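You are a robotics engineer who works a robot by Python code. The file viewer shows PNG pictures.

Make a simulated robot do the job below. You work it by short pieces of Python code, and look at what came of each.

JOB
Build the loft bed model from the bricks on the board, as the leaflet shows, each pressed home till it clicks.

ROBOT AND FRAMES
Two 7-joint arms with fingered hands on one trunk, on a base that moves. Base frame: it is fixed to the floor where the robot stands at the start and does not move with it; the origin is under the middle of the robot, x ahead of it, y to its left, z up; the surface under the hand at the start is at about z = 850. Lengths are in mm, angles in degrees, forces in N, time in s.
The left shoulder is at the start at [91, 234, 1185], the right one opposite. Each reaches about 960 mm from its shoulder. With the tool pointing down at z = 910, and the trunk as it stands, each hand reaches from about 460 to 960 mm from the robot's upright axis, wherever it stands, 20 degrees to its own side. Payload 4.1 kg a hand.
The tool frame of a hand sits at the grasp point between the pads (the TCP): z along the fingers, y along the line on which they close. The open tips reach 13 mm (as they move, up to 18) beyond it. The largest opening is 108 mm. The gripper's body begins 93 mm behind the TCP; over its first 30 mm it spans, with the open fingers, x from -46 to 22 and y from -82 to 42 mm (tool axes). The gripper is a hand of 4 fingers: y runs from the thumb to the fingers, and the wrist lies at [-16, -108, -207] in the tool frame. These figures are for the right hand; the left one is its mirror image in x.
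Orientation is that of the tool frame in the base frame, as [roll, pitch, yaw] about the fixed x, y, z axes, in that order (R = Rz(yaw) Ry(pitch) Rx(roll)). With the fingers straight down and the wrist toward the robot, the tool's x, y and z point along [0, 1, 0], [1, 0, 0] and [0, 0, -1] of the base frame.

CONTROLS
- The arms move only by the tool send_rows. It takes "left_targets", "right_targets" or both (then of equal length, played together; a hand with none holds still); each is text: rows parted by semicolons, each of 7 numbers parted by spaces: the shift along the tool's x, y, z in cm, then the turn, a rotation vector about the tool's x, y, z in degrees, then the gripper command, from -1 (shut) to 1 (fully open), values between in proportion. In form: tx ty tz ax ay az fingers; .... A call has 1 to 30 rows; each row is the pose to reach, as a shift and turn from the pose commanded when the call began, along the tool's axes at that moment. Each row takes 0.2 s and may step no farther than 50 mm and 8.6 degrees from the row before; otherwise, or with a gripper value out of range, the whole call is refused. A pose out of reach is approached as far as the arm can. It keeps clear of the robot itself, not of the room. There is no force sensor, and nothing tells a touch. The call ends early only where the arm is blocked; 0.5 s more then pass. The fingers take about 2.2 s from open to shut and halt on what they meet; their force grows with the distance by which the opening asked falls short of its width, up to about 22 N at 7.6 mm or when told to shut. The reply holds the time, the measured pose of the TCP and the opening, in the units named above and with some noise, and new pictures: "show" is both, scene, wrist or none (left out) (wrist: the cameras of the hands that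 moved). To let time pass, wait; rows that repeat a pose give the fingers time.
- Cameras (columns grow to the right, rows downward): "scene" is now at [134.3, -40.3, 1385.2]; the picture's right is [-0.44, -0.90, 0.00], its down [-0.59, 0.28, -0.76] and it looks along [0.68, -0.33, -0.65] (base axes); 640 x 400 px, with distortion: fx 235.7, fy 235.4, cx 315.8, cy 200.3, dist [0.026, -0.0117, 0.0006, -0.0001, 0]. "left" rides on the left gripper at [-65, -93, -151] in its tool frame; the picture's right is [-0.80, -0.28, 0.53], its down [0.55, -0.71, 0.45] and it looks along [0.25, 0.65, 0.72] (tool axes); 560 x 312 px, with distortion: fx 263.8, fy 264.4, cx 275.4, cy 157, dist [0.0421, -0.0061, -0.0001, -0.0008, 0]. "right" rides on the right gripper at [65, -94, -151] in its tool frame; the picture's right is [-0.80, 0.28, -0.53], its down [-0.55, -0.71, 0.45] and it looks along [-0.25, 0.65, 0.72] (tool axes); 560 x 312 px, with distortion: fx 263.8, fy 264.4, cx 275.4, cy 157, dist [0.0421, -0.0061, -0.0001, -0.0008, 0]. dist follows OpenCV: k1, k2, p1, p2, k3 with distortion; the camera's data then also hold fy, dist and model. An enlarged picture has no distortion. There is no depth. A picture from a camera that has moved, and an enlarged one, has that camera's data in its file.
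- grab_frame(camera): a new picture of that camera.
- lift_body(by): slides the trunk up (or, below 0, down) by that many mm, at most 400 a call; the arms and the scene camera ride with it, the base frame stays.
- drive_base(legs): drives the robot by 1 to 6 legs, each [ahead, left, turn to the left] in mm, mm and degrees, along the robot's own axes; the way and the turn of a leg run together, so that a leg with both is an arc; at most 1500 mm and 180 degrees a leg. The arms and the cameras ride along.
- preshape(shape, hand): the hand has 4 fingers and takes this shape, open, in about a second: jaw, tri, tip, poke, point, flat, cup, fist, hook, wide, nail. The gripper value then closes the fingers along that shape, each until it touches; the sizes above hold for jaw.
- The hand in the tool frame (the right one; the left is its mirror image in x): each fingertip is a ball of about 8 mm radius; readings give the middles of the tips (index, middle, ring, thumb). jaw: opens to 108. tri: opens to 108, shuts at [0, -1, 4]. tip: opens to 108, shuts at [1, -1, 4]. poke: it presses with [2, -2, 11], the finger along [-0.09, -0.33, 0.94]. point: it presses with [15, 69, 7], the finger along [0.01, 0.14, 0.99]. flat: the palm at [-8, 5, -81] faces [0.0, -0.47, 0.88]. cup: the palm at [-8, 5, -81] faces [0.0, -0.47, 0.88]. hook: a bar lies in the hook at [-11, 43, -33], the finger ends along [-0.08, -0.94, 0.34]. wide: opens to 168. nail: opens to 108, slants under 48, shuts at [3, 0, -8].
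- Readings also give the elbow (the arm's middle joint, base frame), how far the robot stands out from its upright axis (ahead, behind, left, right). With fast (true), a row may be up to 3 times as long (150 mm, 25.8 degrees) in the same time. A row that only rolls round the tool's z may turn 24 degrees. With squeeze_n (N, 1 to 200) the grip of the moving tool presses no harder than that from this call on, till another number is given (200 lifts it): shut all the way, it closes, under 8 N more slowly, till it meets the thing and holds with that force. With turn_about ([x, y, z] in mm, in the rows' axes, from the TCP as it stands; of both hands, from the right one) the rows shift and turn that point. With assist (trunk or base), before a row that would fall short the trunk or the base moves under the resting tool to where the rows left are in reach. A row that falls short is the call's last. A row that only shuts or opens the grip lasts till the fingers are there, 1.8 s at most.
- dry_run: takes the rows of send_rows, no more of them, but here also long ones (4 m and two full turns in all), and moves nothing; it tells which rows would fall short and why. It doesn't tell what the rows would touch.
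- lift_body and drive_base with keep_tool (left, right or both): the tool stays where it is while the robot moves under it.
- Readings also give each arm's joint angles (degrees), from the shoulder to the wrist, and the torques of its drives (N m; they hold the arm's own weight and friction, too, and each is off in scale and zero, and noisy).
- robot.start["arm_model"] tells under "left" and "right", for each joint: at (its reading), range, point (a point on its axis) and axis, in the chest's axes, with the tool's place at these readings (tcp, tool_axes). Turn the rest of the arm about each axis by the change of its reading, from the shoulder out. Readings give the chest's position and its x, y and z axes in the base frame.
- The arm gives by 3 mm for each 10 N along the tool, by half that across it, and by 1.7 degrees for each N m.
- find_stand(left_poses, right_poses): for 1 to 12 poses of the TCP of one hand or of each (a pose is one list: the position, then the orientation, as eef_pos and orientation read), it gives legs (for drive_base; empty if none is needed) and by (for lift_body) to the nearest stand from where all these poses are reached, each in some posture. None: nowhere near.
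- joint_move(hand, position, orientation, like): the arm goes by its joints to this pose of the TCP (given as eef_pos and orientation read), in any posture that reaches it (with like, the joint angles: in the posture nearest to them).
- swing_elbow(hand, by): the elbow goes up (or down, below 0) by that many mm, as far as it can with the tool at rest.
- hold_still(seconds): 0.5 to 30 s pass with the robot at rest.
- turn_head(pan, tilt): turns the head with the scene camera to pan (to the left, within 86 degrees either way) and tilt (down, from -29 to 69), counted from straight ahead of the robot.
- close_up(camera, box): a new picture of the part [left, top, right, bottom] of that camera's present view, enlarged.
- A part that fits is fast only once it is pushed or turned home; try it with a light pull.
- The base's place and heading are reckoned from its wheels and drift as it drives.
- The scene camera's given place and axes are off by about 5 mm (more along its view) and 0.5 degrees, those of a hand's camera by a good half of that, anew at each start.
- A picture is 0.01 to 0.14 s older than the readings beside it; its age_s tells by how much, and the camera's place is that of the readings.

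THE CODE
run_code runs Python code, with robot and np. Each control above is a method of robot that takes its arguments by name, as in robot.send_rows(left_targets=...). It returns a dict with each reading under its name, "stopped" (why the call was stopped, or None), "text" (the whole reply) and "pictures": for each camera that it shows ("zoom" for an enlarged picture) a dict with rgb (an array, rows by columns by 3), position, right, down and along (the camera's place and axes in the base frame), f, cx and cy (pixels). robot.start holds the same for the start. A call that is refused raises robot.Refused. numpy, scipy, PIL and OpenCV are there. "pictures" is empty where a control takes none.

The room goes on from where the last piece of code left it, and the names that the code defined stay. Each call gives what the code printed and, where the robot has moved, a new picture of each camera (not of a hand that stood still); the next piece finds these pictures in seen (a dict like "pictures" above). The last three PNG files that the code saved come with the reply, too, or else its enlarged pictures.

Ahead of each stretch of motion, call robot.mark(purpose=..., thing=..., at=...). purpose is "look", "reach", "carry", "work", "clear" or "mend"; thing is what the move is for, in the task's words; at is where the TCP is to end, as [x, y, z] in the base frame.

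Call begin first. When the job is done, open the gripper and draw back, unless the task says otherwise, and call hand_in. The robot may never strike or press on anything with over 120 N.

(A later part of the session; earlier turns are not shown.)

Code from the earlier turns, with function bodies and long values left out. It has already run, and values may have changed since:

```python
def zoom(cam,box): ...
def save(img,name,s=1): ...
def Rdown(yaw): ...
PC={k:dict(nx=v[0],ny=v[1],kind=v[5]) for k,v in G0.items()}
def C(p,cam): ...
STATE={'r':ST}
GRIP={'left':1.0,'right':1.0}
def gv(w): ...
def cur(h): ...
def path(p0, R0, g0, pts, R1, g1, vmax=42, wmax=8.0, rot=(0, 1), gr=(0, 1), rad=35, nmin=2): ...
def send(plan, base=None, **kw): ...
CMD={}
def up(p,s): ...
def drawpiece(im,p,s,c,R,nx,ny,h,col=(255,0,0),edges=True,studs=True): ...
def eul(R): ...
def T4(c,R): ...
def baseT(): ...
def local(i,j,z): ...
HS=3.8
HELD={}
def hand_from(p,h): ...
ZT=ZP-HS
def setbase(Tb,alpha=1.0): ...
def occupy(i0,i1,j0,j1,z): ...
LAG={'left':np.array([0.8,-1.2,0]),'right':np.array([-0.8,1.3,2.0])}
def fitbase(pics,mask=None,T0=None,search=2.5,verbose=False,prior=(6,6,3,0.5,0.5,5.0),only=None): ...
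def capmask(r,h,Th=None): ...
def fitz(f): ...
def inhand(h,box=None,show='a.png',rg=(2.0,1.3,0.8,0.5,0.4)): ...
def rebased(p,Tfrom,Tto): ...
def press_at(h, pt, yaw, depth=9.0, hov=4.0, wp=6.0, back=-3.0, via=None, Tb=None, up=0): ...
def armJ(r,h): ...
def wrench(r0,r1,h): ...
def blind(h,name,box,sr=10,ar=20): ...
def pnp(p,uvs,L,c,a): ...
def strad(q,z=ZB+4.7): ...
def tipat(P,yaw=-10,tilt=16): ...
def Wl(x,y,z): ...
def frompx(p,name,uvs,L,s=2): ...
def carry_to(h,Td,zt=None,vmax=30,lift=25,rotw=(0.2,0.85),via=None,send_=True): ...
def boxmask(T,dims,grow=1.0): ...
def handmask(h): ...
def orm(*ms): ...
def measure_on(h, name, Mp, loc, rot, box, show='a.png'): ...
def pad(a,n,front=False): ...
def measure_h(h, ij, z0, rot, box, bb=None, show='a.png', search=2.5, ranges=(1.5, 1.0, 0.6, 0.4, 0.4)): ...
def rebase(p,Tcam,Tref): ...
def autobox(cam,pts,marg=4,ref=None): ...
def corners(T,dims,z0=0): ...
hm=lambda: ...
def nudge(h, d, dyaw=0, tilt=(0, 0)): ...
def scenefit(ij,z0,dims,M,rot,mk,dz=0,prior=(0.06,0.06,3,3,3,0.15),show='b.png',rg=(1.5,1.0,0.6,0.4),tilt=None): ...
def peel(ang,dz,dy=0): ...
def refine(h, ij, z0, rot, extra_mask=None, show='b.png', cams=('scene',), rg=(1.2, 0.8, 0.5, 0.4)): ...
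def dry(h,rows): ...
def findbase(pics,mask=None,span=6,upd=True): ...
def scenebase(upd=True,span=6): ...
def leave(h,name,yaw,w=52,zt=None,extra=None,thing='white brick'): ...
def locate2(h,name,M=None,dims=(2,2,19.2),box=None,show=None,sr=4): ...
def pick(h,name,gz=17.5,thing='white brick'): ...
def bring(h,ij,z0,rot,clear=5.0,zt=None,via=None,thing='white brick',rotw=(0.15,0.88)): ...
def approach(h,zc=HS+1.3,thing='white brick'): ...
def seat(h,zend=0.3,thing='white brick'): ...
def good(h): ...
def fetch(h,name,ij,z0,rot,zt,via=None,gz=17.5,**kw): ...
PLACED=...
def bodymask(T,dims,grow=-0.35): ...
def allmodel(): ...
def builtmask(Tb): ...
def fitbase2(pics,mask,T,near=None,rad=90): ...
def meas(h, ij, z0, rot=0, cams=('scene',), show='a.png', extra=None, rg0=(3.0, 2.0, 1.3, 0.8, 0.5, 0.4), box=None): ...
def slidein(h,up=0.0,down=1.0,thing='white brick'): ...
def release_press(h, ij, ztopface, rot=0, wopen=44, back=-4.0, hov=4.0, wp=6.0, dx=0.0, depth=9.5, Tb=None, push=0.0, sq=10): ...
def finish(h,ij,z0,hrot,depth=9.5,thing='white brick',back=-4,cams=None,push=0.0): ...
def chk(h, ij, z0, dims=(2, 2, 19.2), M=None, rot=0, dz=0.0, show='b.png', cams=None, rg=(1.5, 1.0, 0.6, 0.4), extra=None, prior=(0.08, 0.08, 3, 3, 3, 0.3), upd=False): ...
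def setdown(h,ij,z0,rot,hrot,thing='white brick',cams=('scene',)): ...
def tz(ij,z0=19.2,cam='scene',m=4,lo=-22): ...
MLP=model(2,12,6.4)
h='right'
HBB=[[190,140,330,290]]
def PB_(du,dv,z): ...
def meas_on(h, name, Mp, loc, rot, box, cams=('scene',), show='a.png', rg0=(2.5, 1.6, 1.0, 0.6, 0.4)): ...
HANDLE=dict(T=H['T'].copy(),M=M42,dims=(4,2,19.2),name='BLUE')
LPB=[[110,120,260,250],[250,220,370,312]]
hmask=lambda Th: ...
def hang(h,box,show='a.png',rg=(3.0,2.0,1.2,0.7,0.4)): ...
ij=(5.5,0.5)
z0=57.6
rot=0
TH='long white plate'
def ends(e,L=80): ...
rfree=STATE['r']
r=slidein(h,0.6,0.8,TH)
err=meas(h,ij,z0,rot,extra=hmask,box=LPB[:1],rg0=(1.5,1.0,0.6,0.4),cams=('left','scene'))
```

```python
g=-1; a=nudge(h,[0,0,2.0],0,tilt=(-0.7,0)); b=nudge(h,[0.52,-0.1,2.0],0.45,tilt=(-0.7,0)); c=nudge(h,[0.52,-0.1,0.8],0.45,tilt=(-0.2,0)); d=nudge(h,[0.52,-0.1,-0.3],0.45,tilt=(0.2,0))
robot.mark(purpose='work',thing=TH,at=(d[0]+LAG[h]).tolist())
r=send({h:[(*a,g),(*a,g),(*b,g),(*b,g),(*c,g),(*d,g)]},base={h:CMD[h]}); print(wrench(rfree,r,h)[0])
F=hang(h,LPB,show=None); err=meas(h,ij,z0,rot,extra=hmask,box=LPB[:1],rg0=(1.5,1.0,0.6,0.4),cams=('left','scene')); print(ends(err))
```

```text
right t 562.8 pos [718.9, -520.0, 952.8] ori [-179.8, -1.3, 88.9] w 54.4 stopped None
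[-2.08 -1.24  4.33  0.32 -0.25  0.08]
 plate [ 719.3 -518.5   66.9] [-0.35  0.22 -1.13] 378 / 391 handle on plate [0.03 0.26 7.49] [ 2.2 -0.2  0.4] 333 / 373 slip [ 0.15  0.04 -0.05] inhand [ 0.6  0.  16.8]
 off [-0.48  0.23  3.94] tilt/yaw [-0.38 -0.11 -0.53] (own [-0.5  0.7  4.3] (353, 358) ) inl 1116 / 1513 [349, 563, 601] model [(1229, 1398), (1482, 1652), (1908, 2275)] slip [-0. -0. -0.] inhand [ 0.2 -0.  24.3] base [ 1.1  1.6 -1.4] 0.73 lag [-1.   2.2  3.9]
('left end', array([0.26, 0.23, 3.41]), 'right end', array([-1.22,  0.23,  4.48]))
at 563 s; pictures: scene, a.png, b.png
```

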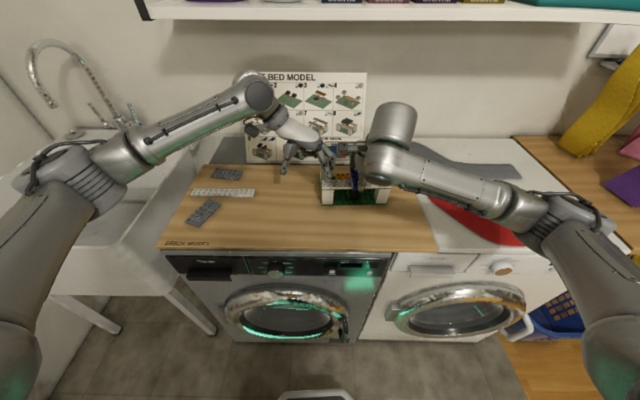

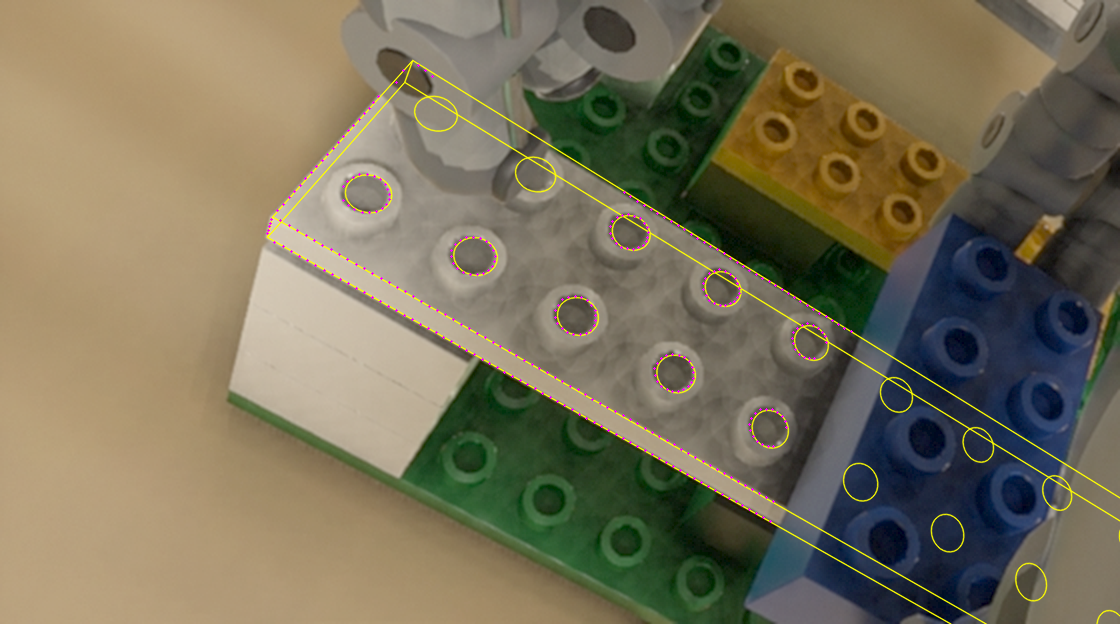

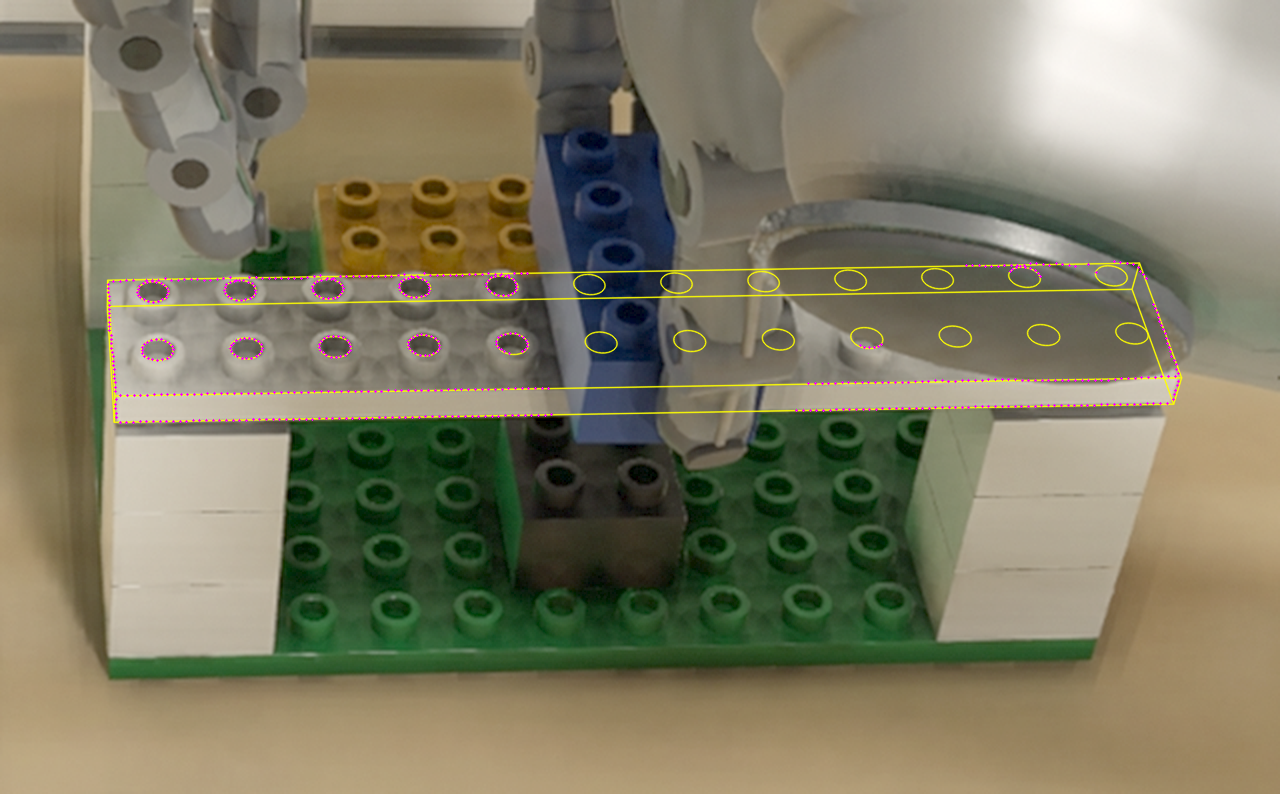

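```python
p=C(zoom(h,[275,250,365,305]),h); Tb=HELD[h]['Tb']
im=(255*(up(p,2)/255.)**0.9).astype(np.uint8); T0=Tb@T4(local(5.5,0.5,57.6+3.35),np.eye(3)); drawpiece(im,p,2,T0[:3,3],T0[:3,:3],2,12,6.4,(255,0,0)); T1=Tb@T4(local(10.5,0.5,38.4),np.eye(3)); drawpiece(im,p,2,T1[:3,3],T1[:3,:3],2,2,19.2,(0,255,255)); save(im,'a.png')
ims=[]
for b in ([318,182,338,196],[374,182,394,196]):
    q=C(zoom('scene',b),'scene'); im=up(q,2); ims.append(im[:,200:-200])
save(np.ascontiguousarray(np.hstack(ims)),'b.png')
q=C(zoom('left',[235,75,295,135]),'left'); save(up(q,2),'c.png')
```

```text
at 563 s; pictures: a.png, b.png, c.png
```

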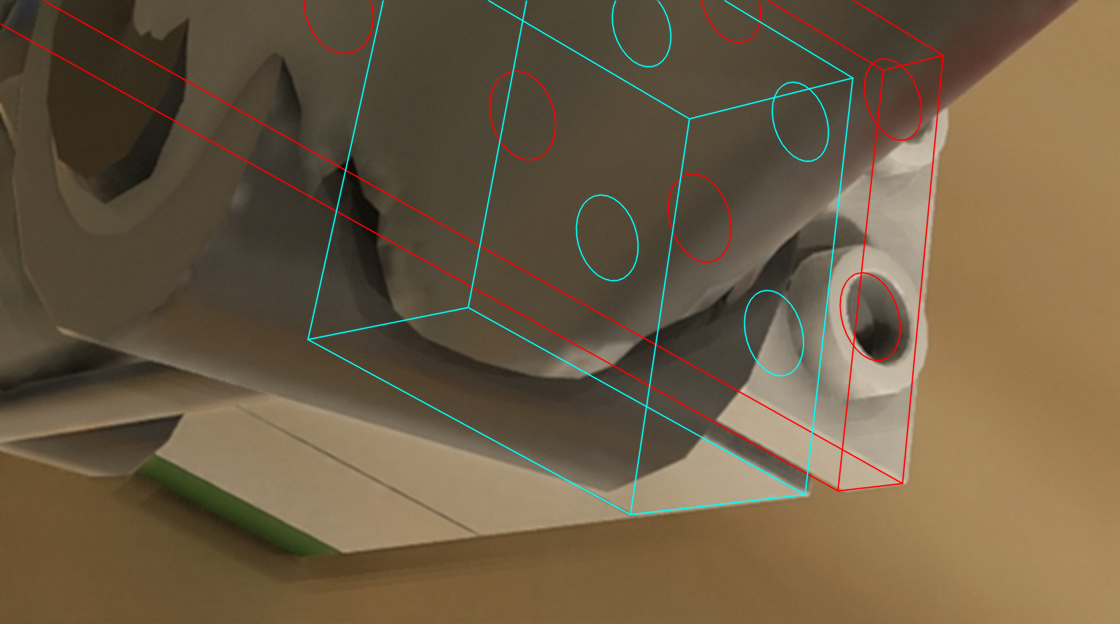

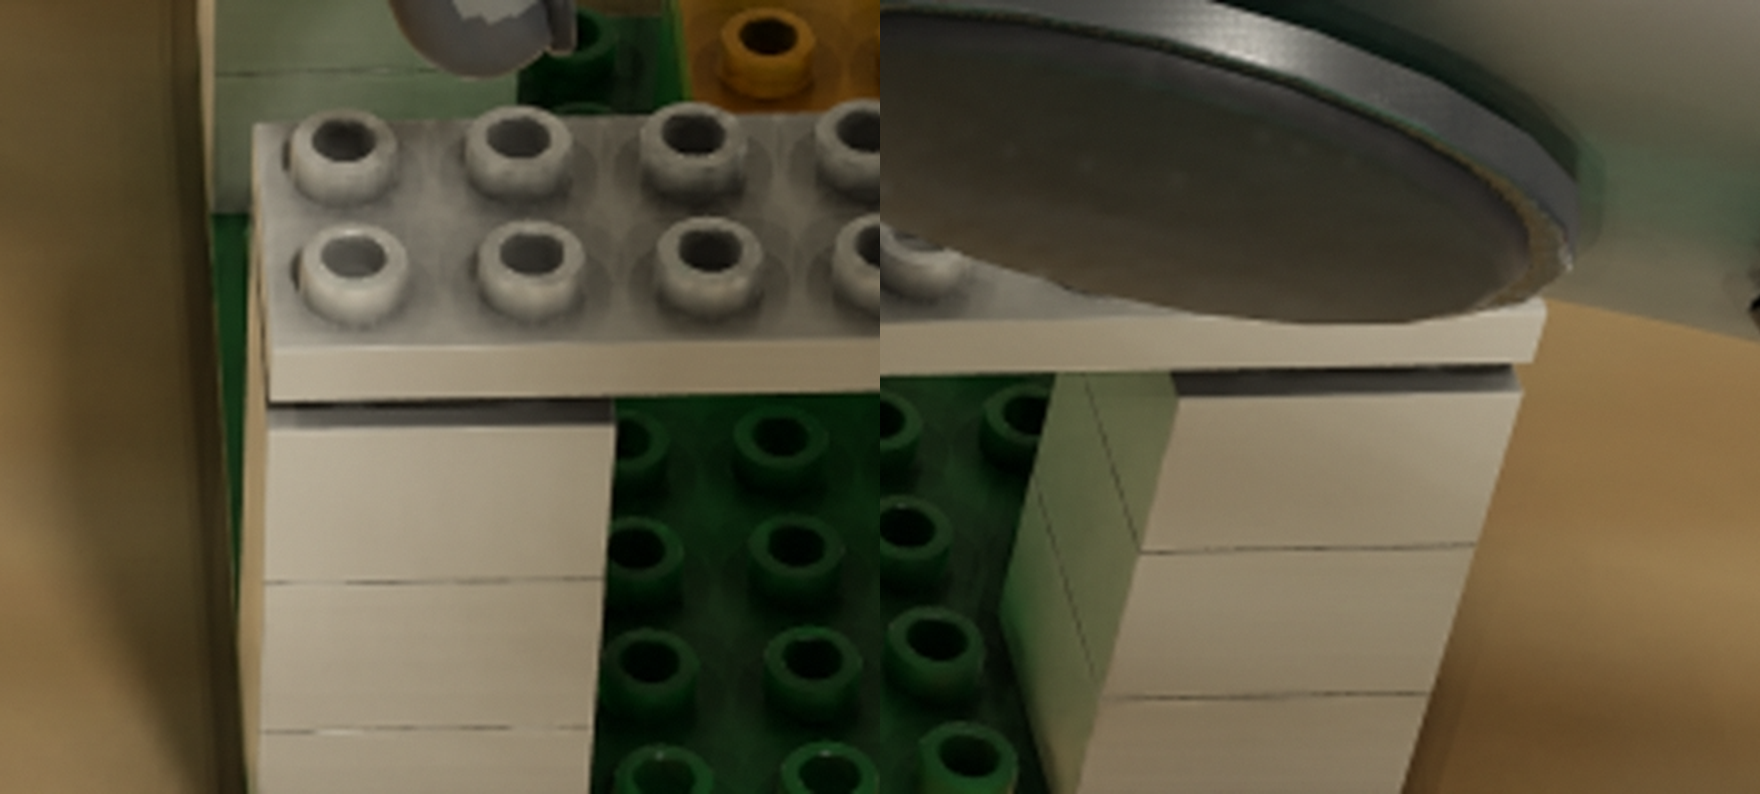

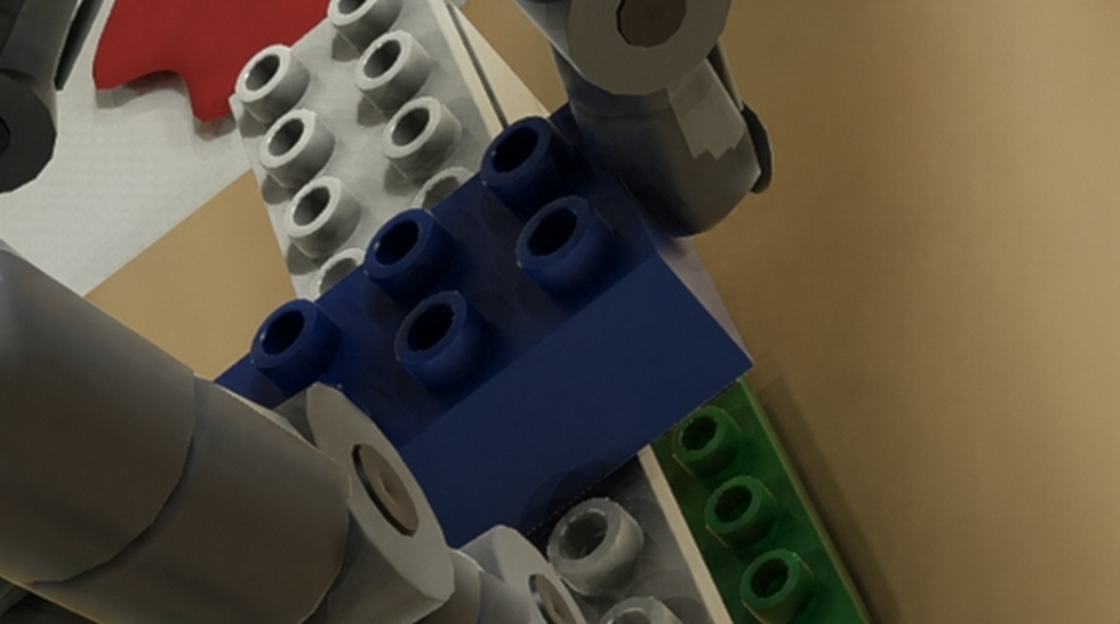

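```python
def leftbase(extra=None):
    r=STATE['r']; ref=C(robot.grab_frame(camera='left')['pictures']['left'],'left'); pp=[C(zoom('left',autobox('left',corners(baseT(),(8,12,60)),1,ref)),'left')]
    Th=hand_from(pp[0],'left'); mk=orm(capmask(r,'left',Th),capmask(r,'right')); mk=orm(mk,extra) if extra else mk
    T=fitbase(pp,mk,search=4.5)
    if T is None: T=baseT()
    T,F=fitbase2(pp,mk,T); print(' left sees base',(T[:3,3]-baseT()[:3,3]).round(1),eul(T[:3,:3]).round(2),F['inl'],F['n'],'lag',(Th[:3,3]-CMD['left'][0]).round(1)); return T,Th
setbase(HELD[h]['Tb'])
Tl,ThL=leftbase(orm(boxmask(HELD[h]['Tp'],(2,12,6.4)),hmask(HELD[h]['Th']))); print(STATE['r']['left_fingertips'])
def holdrows(Tl,ThL,j,d=40,gap=3.35,ztop_=64.0,depth=17.0,dx=-1.0):
    tp=np.array(STATE['r']['left_fingertips'])[:2].mean(0); p0,R0=CMD['left']; lagL=ThL[:3,3]-p0
    tgt=(Tl@np.r_[local(5.5,j,0)+[dx,d,0],1])[:3]; pc=tgt-ThL[:3,:3]@tp-lagL; pc[2]=ZT+ztop_+gap+HS+11.8
    rows=path(p0,R0,1.0,[pc+[0,0,9],pc+[0,0,1]],R0,1.0,vmax=14,rad=6)+[(pc-[0,0,z],R0,1.0) for z in np.array([0.25,0.55,0.85,1.0])*depth]
    return rows,pc
rowsL,pc=holdrows(Tl,ThL,0.5); print(pc)
pr,Rr=CMD[h]; rowsR=[(pr-[0,0,np.clip((pc[2]-4-q[0][2])/10,0,1)*1.8],Rr,-1) for q in rowsL]
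robot.mark(purpose='work',thing=TH,at=(pc-[0,0,4]).tolist())
r0=STATE['r']; r=send({'left':rowsL,h:rowsR},base={'left':CMD['left'],h:CMD[h]})
print(r['left_fingertips'],wrench(r0,r,'left')[0],wrench(rfree,r,h)[0])
F,Tc=chk(h,ij,z0,(2,12,6.4),MLP,dz=1.5,cams=('scene',),extra=hmask(T4(*cur(h))),prior=(0.06,0.06,3,3,3,0.05),rg=(2.0,1.5,1.0,0.6,0.4))
```

```text
left sees base [-1.3 -1.9 -0.3] [-0.29 -0.22 -0.96] 1160 1344 lag [-1.   1.1 -0.6]
[[-10.2, 62.8, 4.0], [9.3, 60.7, 4.6], [27.2, -7.7, -59.8], [7.5, -61.5, 2.4]]
[ 721.22 -419.22  950.71]
left t 565.3 pos [719.9, -419.5, 945.8] ori [177.1, -0.6, -1.4] w 104.7 stopped None
right t 565.3 pos [718.5, -520.6, 950.5] ori [179.9, -1.1, 88.8] w 54.4 stopped None
[[-10.2, 62.8, 4.0], [8.3, 61.3, 3.2], [27.2, -7.7, -59.8], [7.5, -61.5, 2.4]] [ 2.1   4.07 22.88 -0.92  0.4  -0.4 ] [ 0.53 -2.35  4.56  0.2  -0.06  0.02]
 seat (5.5, 0.5) [-0.01  0.07  1.54] tilt/yaw [-0.76  1.14 -0.04] inl 448 / 526 sd [0.06 0.02 0.05 0.04 0.08 0.04]
  base moved {'scene': ([0.2, -1.9, 0.3], -0.2)}
at 565 s; pictures: scene, left, b.png
```

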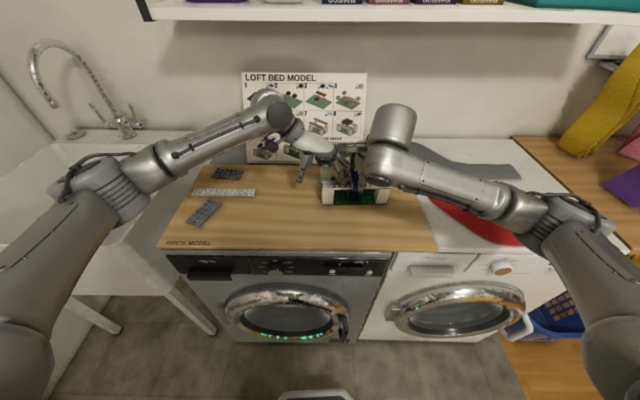

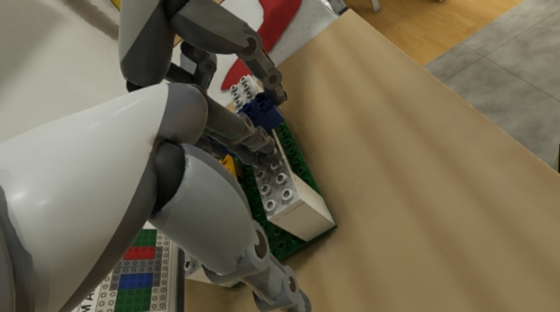

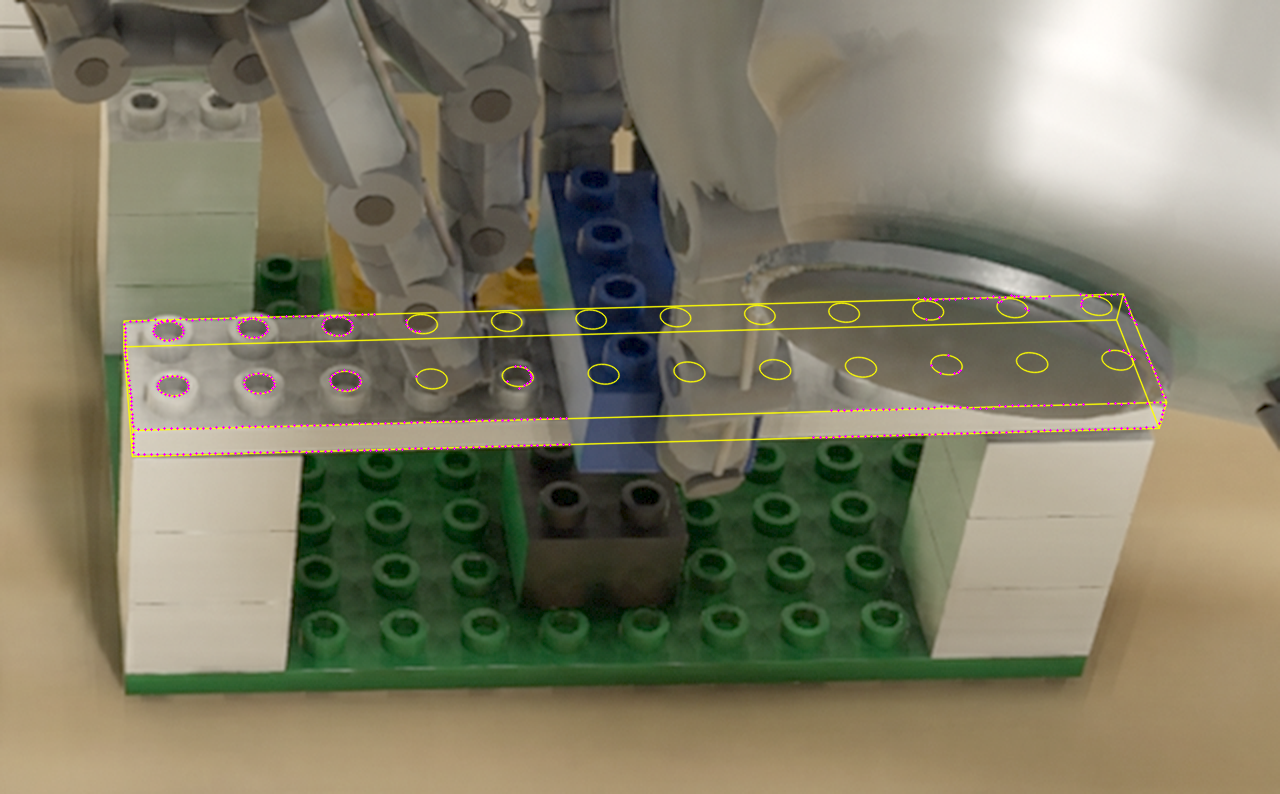

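```python
pr,Rr=CMD[h]; ey=baseT()[:3,1]
rowsR=[(pr+[0,0,z]-ey*y,Rr,-1) for z,y in ((2.5,0),(6,0),(10,0),(15,1.5))]
robot.mark(purpose='work',thing='blue brick used as a handle',at=(rowsR[-1][0]+LAG[h]).tolist())
r=send({h:rowsR},base={h:CMD[h]}); print(r['right_fingertips'],wrench(rfree,r,h)[0])
HELD[h]=dict(HANDLE); F,Th=inhand(h,box=HBB,show='a.png',rg=(3,2,1.3,0.8,0.5,0.4)); print(eul(HELD[h]['T'][:3,:3]))
F,Tc=chk(h,ij,z0,(2,12,6.4),MLP,dz=1.5,cams=('scene',),extra=boxmask(Th@HELD[h]['T'],(4,2,19.2)),prior=(0.06,0.06,3,3,3,0.05),rg=(2.0,1.5,1.0,0.6,0.4))
```

```text
right t 567.4 pos [719.5, -523.2, 963.3] ori [-179.8, -1.2, 89.0] w 54.2 stopped None
[[9.2, 36.6, 4.6], [-9.6, 36.0, 5.5], [-27.9, -5.1, -71.5], [-4.7, -36.8, 2.9]] [-0.61  0.28  0.03  0.02 -0.24  0.05]
 pose [ 720.4 -520.3   86.1] [ 2.2  0.4 -0.7] 336 / 365 lag [0.  1.6 2.8]
 tips [[36.5, 8.6, 12.6], [35.8, -10.2, 12.0], [-37.0, -4.9, 14.0]]
 inhand [ 0.63  0.06 17.08]
[-178.92   -0.44   89.7 ]
 seat (5.5, 0.5) [-0.04  0.02  1.08] tilt/yaw [-0.46  1.33 -0.05] inl 590 / 634 sd [0.05 0.02 0.05 0.03 0.08 0.04]
  base moved {'scene': ([0.2, -2.2, 0.2], -0.23)}
at 567 s; pictures: scene, right, a.png, b.png
```

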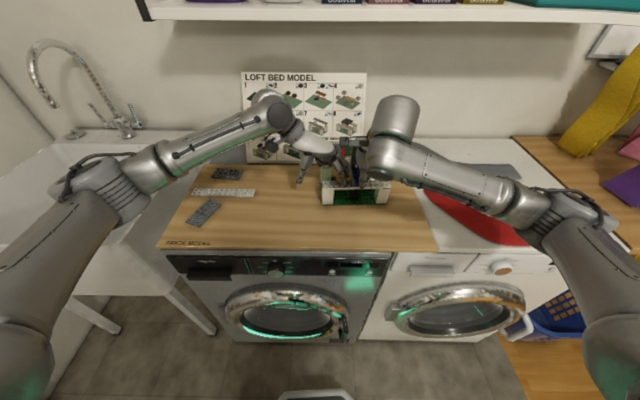

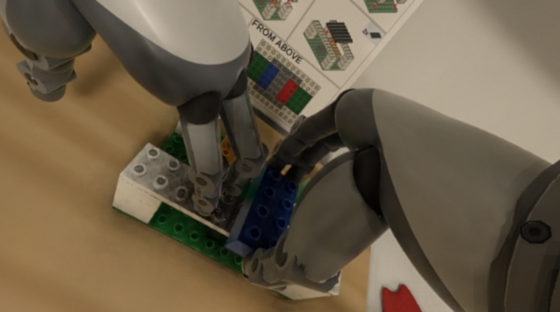

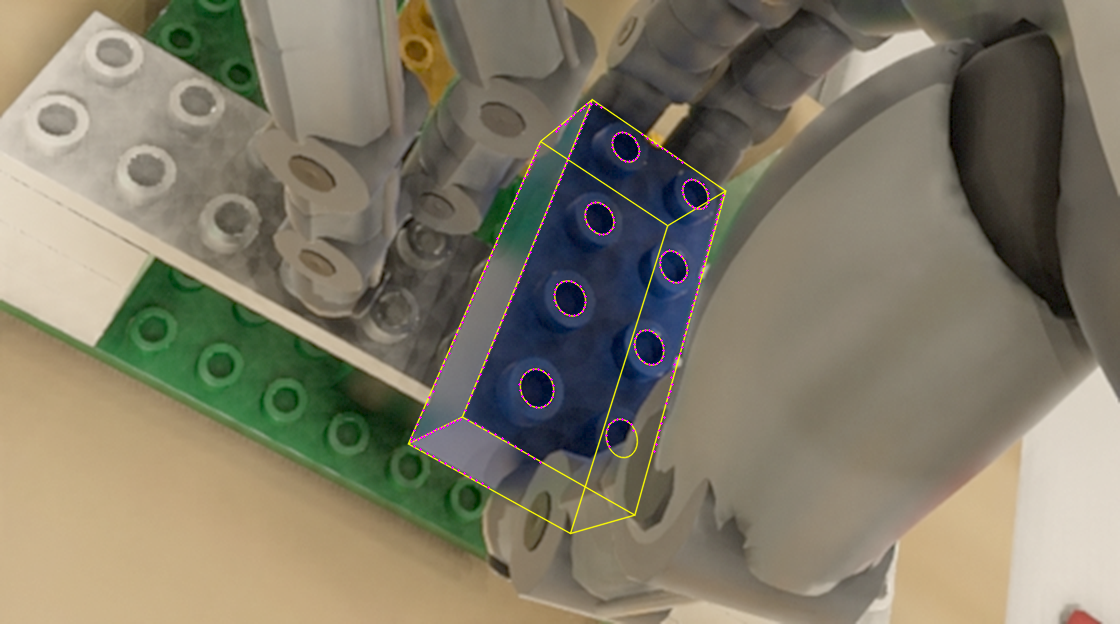

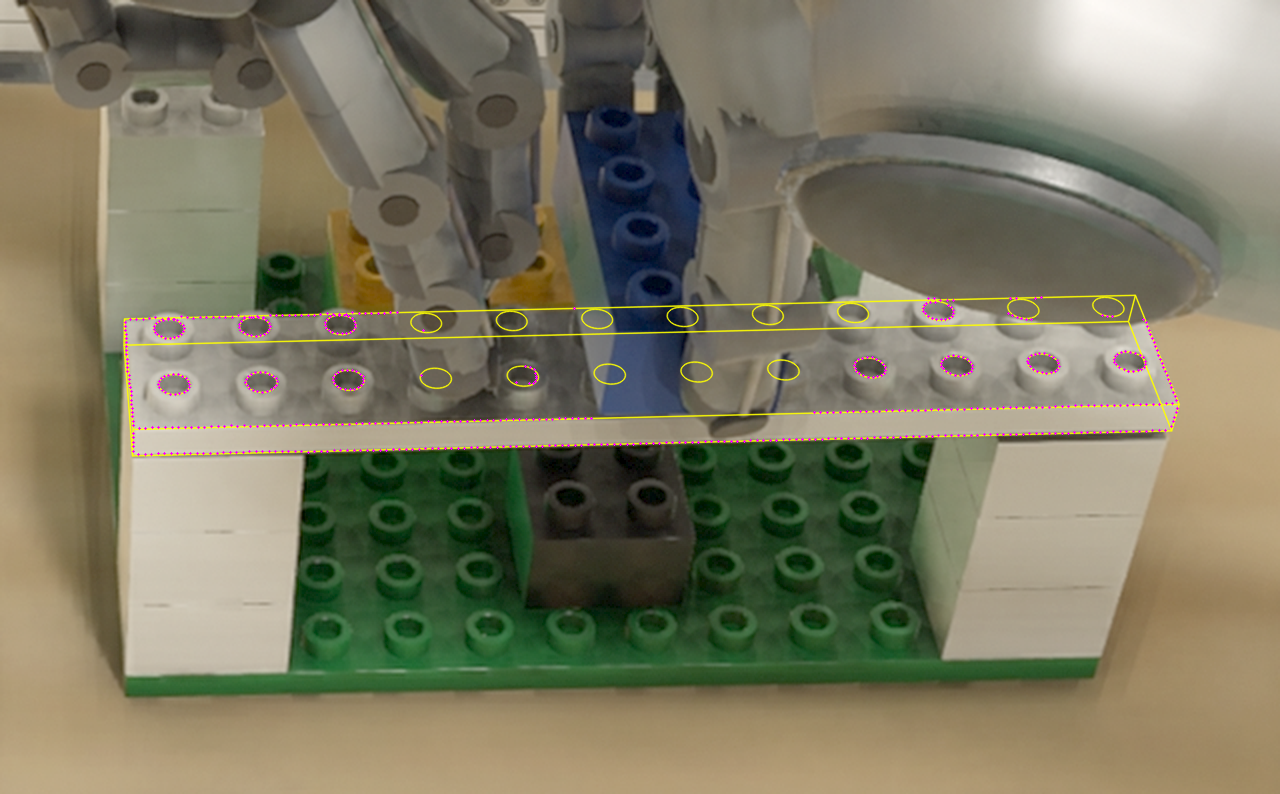

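```python
setbase(Tc['scene'])
def pressrows(h,pt,yaw,depth=11.0,up=20.0,back=-4.0,wp=6.0,via=None,hov=3.0,vmax=26):
    p0,R0=CMD[h]; lag=np.array(LAG[h],float); Rb=Rdown(yaw); ph=np.array(pt)+Rb@[0,back,0]+[0,0,15.5+hov]-lag; zt=max(ph[2]+up-15,p0[2]+up)
    g0=GRIP[h]; g=gv(wp); closing=abs(g0-g)>0.05
    rows=path(p0,R0,g0,[np.r_[p0[:2],zt]]+(via or [])+[np.r_[ph[:2],zt],ph],Rb,g,vmax=vmax,rad=10,gr=(0.2,0.6),rot=(0.2,0.85))
    if closing: rows+=[(ph,Rb,g+0.004),(ph,Rb,g)]
    pd=np.r_[ph[:2],pt[2]+12.0-depth-lag[2]]
    return rows+path(ph,Rb,g,[pd],Rb,g,vmax=6)
def studtop(i,j,z): return (baseT()@np.r_[local(i,j,z+HS),1])[:3]
rowsL=pressrows('left',studtop(10.5,0.5,64),PC['BASE']['a']-90,up=30,vmax=20)
pr,Rr=CMD[h]; pa=np.array([700,-745,975.])
rowsR=path(pr,Rr,-1,[pr+[0,-10,10],pa],Rr,-1,vmax=40,rad=10); print(len(rowsL),len(rowsR))
print([ (round(a[0][1]),round(b[0][1])) for a,b in zip(rowsL,pad(rowsR,len(rowsL)))])
robot.mark(purpose='work',thing=TH,at=(rowsL[-1][0]+[0,0,11]).tolist())
r0=STATE['r']; r=send({'left':rowsL,h:rowsR},base={'left':CMD['left'],h:CMD[h]},squeeze_n=22); print(r['left_fingertips'],r['right_fingertips'])
F,Tc=chk('left',ij,z0,(2,12,6.4),MLP,dz=0.3,cams=('scene',),prior=(0.06,0.06,3,3,3,0.05))
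```

```text
23 8
[(-419, -529), (-419, -554), (-419, -593), (-422, -632), (-440, -672), (-459, -711), (-478, -736), (-498, -745), (-517, -745), (-536, -745), (-556, -745), (-574, -745), (-588, -745), (-596, -745), (-596, -745), (-596, -745), (-596, -745), (-596, -745), (-596, -745), (-596, -745), (-596, -745), (-596, -745), (-596, -745)]
left t 573.2 pos [718.7, -598.8, 948.6] ori [179.2, -0.3, -1.0] w 6.8 stopped None
right t 573.2 pos [698.1, -745.2, 977.3] ori [-179.8, -1.3, 88.9] w 54.1 stopped None
[[-9.1, 8.7, 2.3], [10.2, 11.3, 4.3], [26.4, -7.2, -59.1], [0.5, -12.3, 3.6]] [[10.8, 36.3, 4.1], [-8.7, 35.9, 4.1], [-27.9, -5.1, -71.5], [-4.7, -36.8, 2.9]]
 seat (5.5, 0.5) [-0.02  0.03  0.24] tilt/yaw [ 0.21  0.3  -0.03] inl 800 / 924 sd [0.05 0.02 0.05 0.03 0.06 0.04]
  base moved {'scene': ([0.0, 0.0, 0.1], -0.06)}
at 573 s; pictures: scene, right, left, b.png
```

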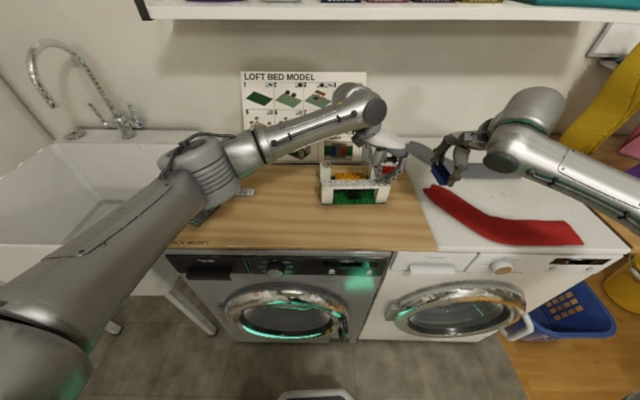

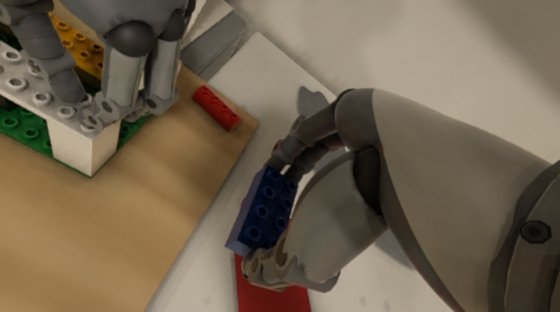

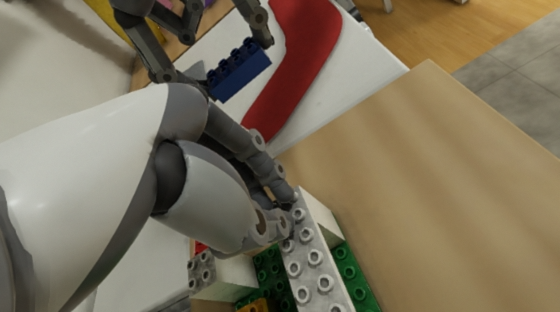

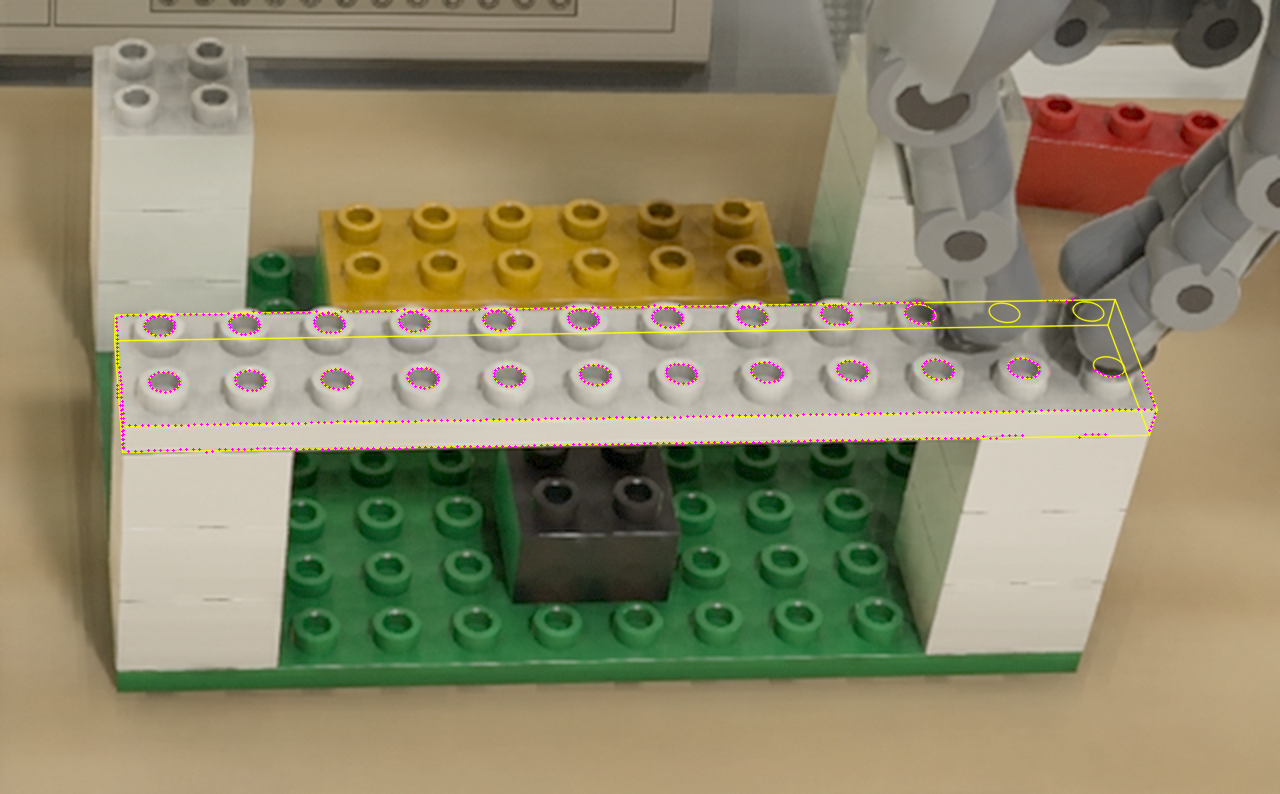

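```python
rowsL=pressrows('left',studtop(0.5,0.5,64),PC['BASE']['a']-90,up=24,vmax=30)
robot.mark(purpose='work',thing=TH,at=(rowsL[-1][0]+[0,0,11]).tolist())
r=send({'left':rowsL},base={'left':CMD['left']}); print(r['left_fingertips'])
F,Tc=chk('left',ij,z0,(2,12,6.4),MLP,dz=0.1,cams=('scene',),prior=(0.06,0.06,3,3,3,0.05))
p=C(zoom('left',[280,190,355,260]),'left'); save((255*(up(p,2)/255.)**0.9).astype(np.uint8),'c.png')
```

```text
left t 576.5 pos [721.4, -439.1, 948.8] ori [179.2, -0.4, -1.1] w 5.9 stopped None
[[-8.8, 7.2, 3.0], [9.0, 10.5, 3.9], [26.4, -7.2, -59.1], [0.5, -12.3, 3.6]]
 seat (5.5, 0.5) [ 0.01  0.02 -0.26] tilt/yaw [ 0.01 -0.06  0.02] inl 784 / 877 sd [0.05 0.02 0.05 0.03 0.06 0.03]
  base moved {'scene': ([-0.0, -0.0, 0.2], -0.11)}
at 577 s; pictures: scene, left, b.png, c.png
```

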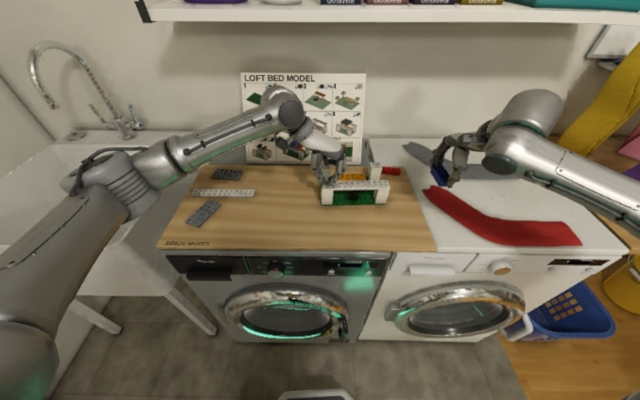

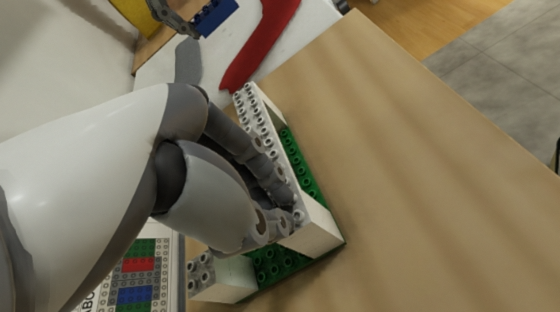

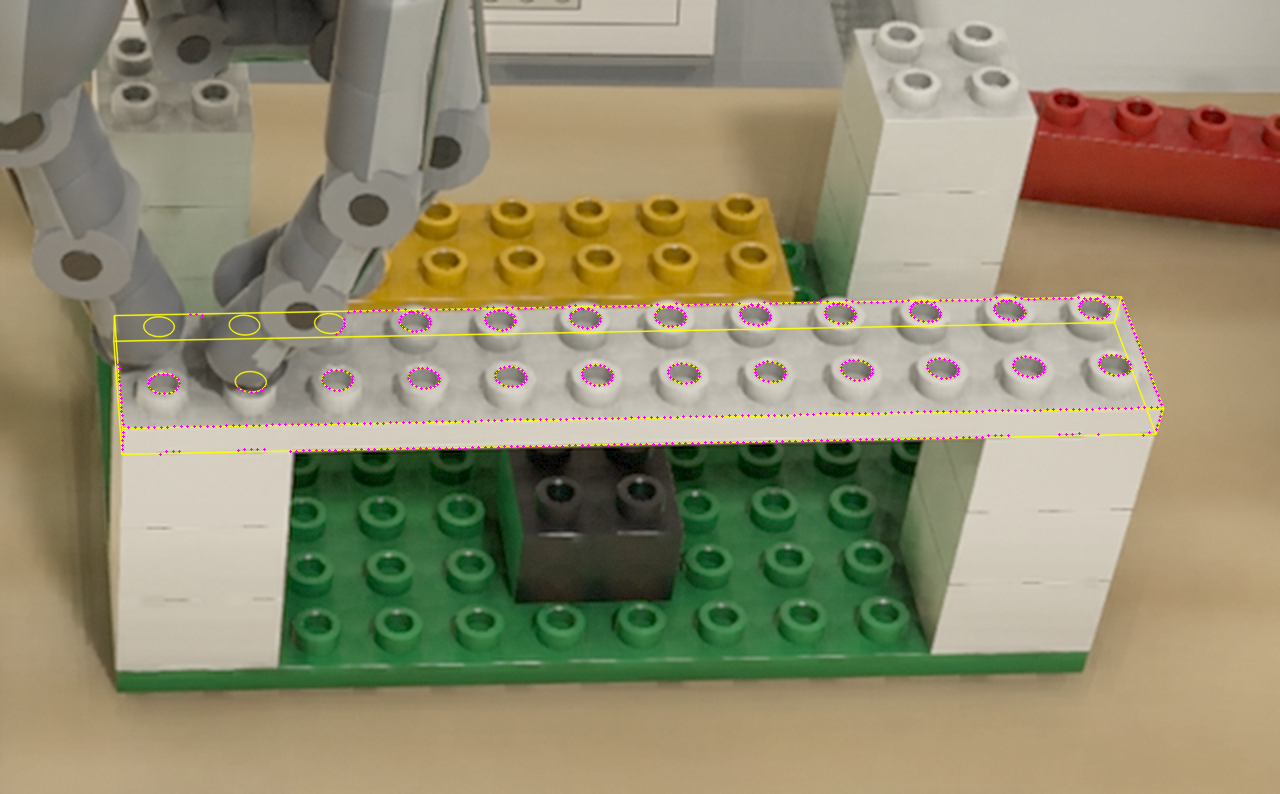

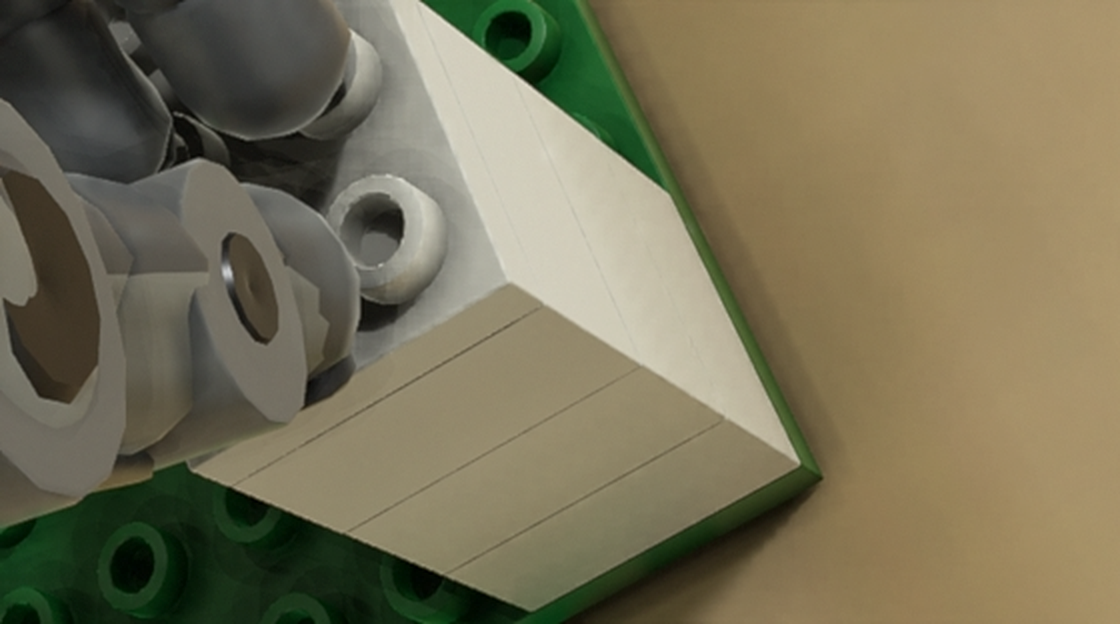

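```python
occupy(0,11,0,1,64.0); PLACED.append(((5.5,0.5),57.6,(2,12,6.4),0))
def PS(x,y,z,yaw): return [x,y,z,180.0,0.0,((90+yaw+180)%360)-180]
R_LP=[PS(772,-119,886,-3.4),PS(772,-119,965,-3.4),PS(815,-523,950,-1)]
R_G2=[PS(695,-75,886,-25.3),PS(767,-488,957,-1)]
R_RED=[PS(856,-671,878,-103.5),PS(767,-552,957,-1)]
R_G1a=[PS(874,-112,886,79.2)]; R_G1b=[PS(858,-110,886,-100.8)]
L_H=[PS(816,-422,946,-91),PS(813,-599,948,-91)]
for nm,kw in [('LP',dict(right_poses=R_LP)),('LP+G2',dict(right_poses=R_LP+R_G2,left_poses=L_H)),('RED',dict(right_poses=R_RED)),('all a',dict(right_poses=R_LP+R_G2+R_RED+R_G1a,left_poses=L_H)),('all b',dict(right_poses=R_LP+R_G2+R_RED+R_G1b,left_poses=L_H)),('left RED',dict(left_poses=R_RED+R_G1b))]:
    o=robot.find_stand(**kw); print(nm,'|',o['text'][:300])
# leaflet geometry: top right corner, seen by the scene camera, against its lower edge
p=C(zoom('scene',[230,60,400,175]),'scene'); save(up(p,2),'a.png')
```

```text
LP | legs: [[75.0, 150.0, 0.0]]
by: 100.0
LP+G2 | legs: None
by: None
RED | legs: [[75.0, 0.0, 0.0], [0.0, 0.0, 15.0]]
by: 0.0
all a | legs: None
by: None
all b | legs: None
by: None
left RED | legs: [[75.0, 75.0, 0.0], [0.0, 0.0, -60.0]]
by: 0.0
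at 577 s; pictures: scene, a.png
```

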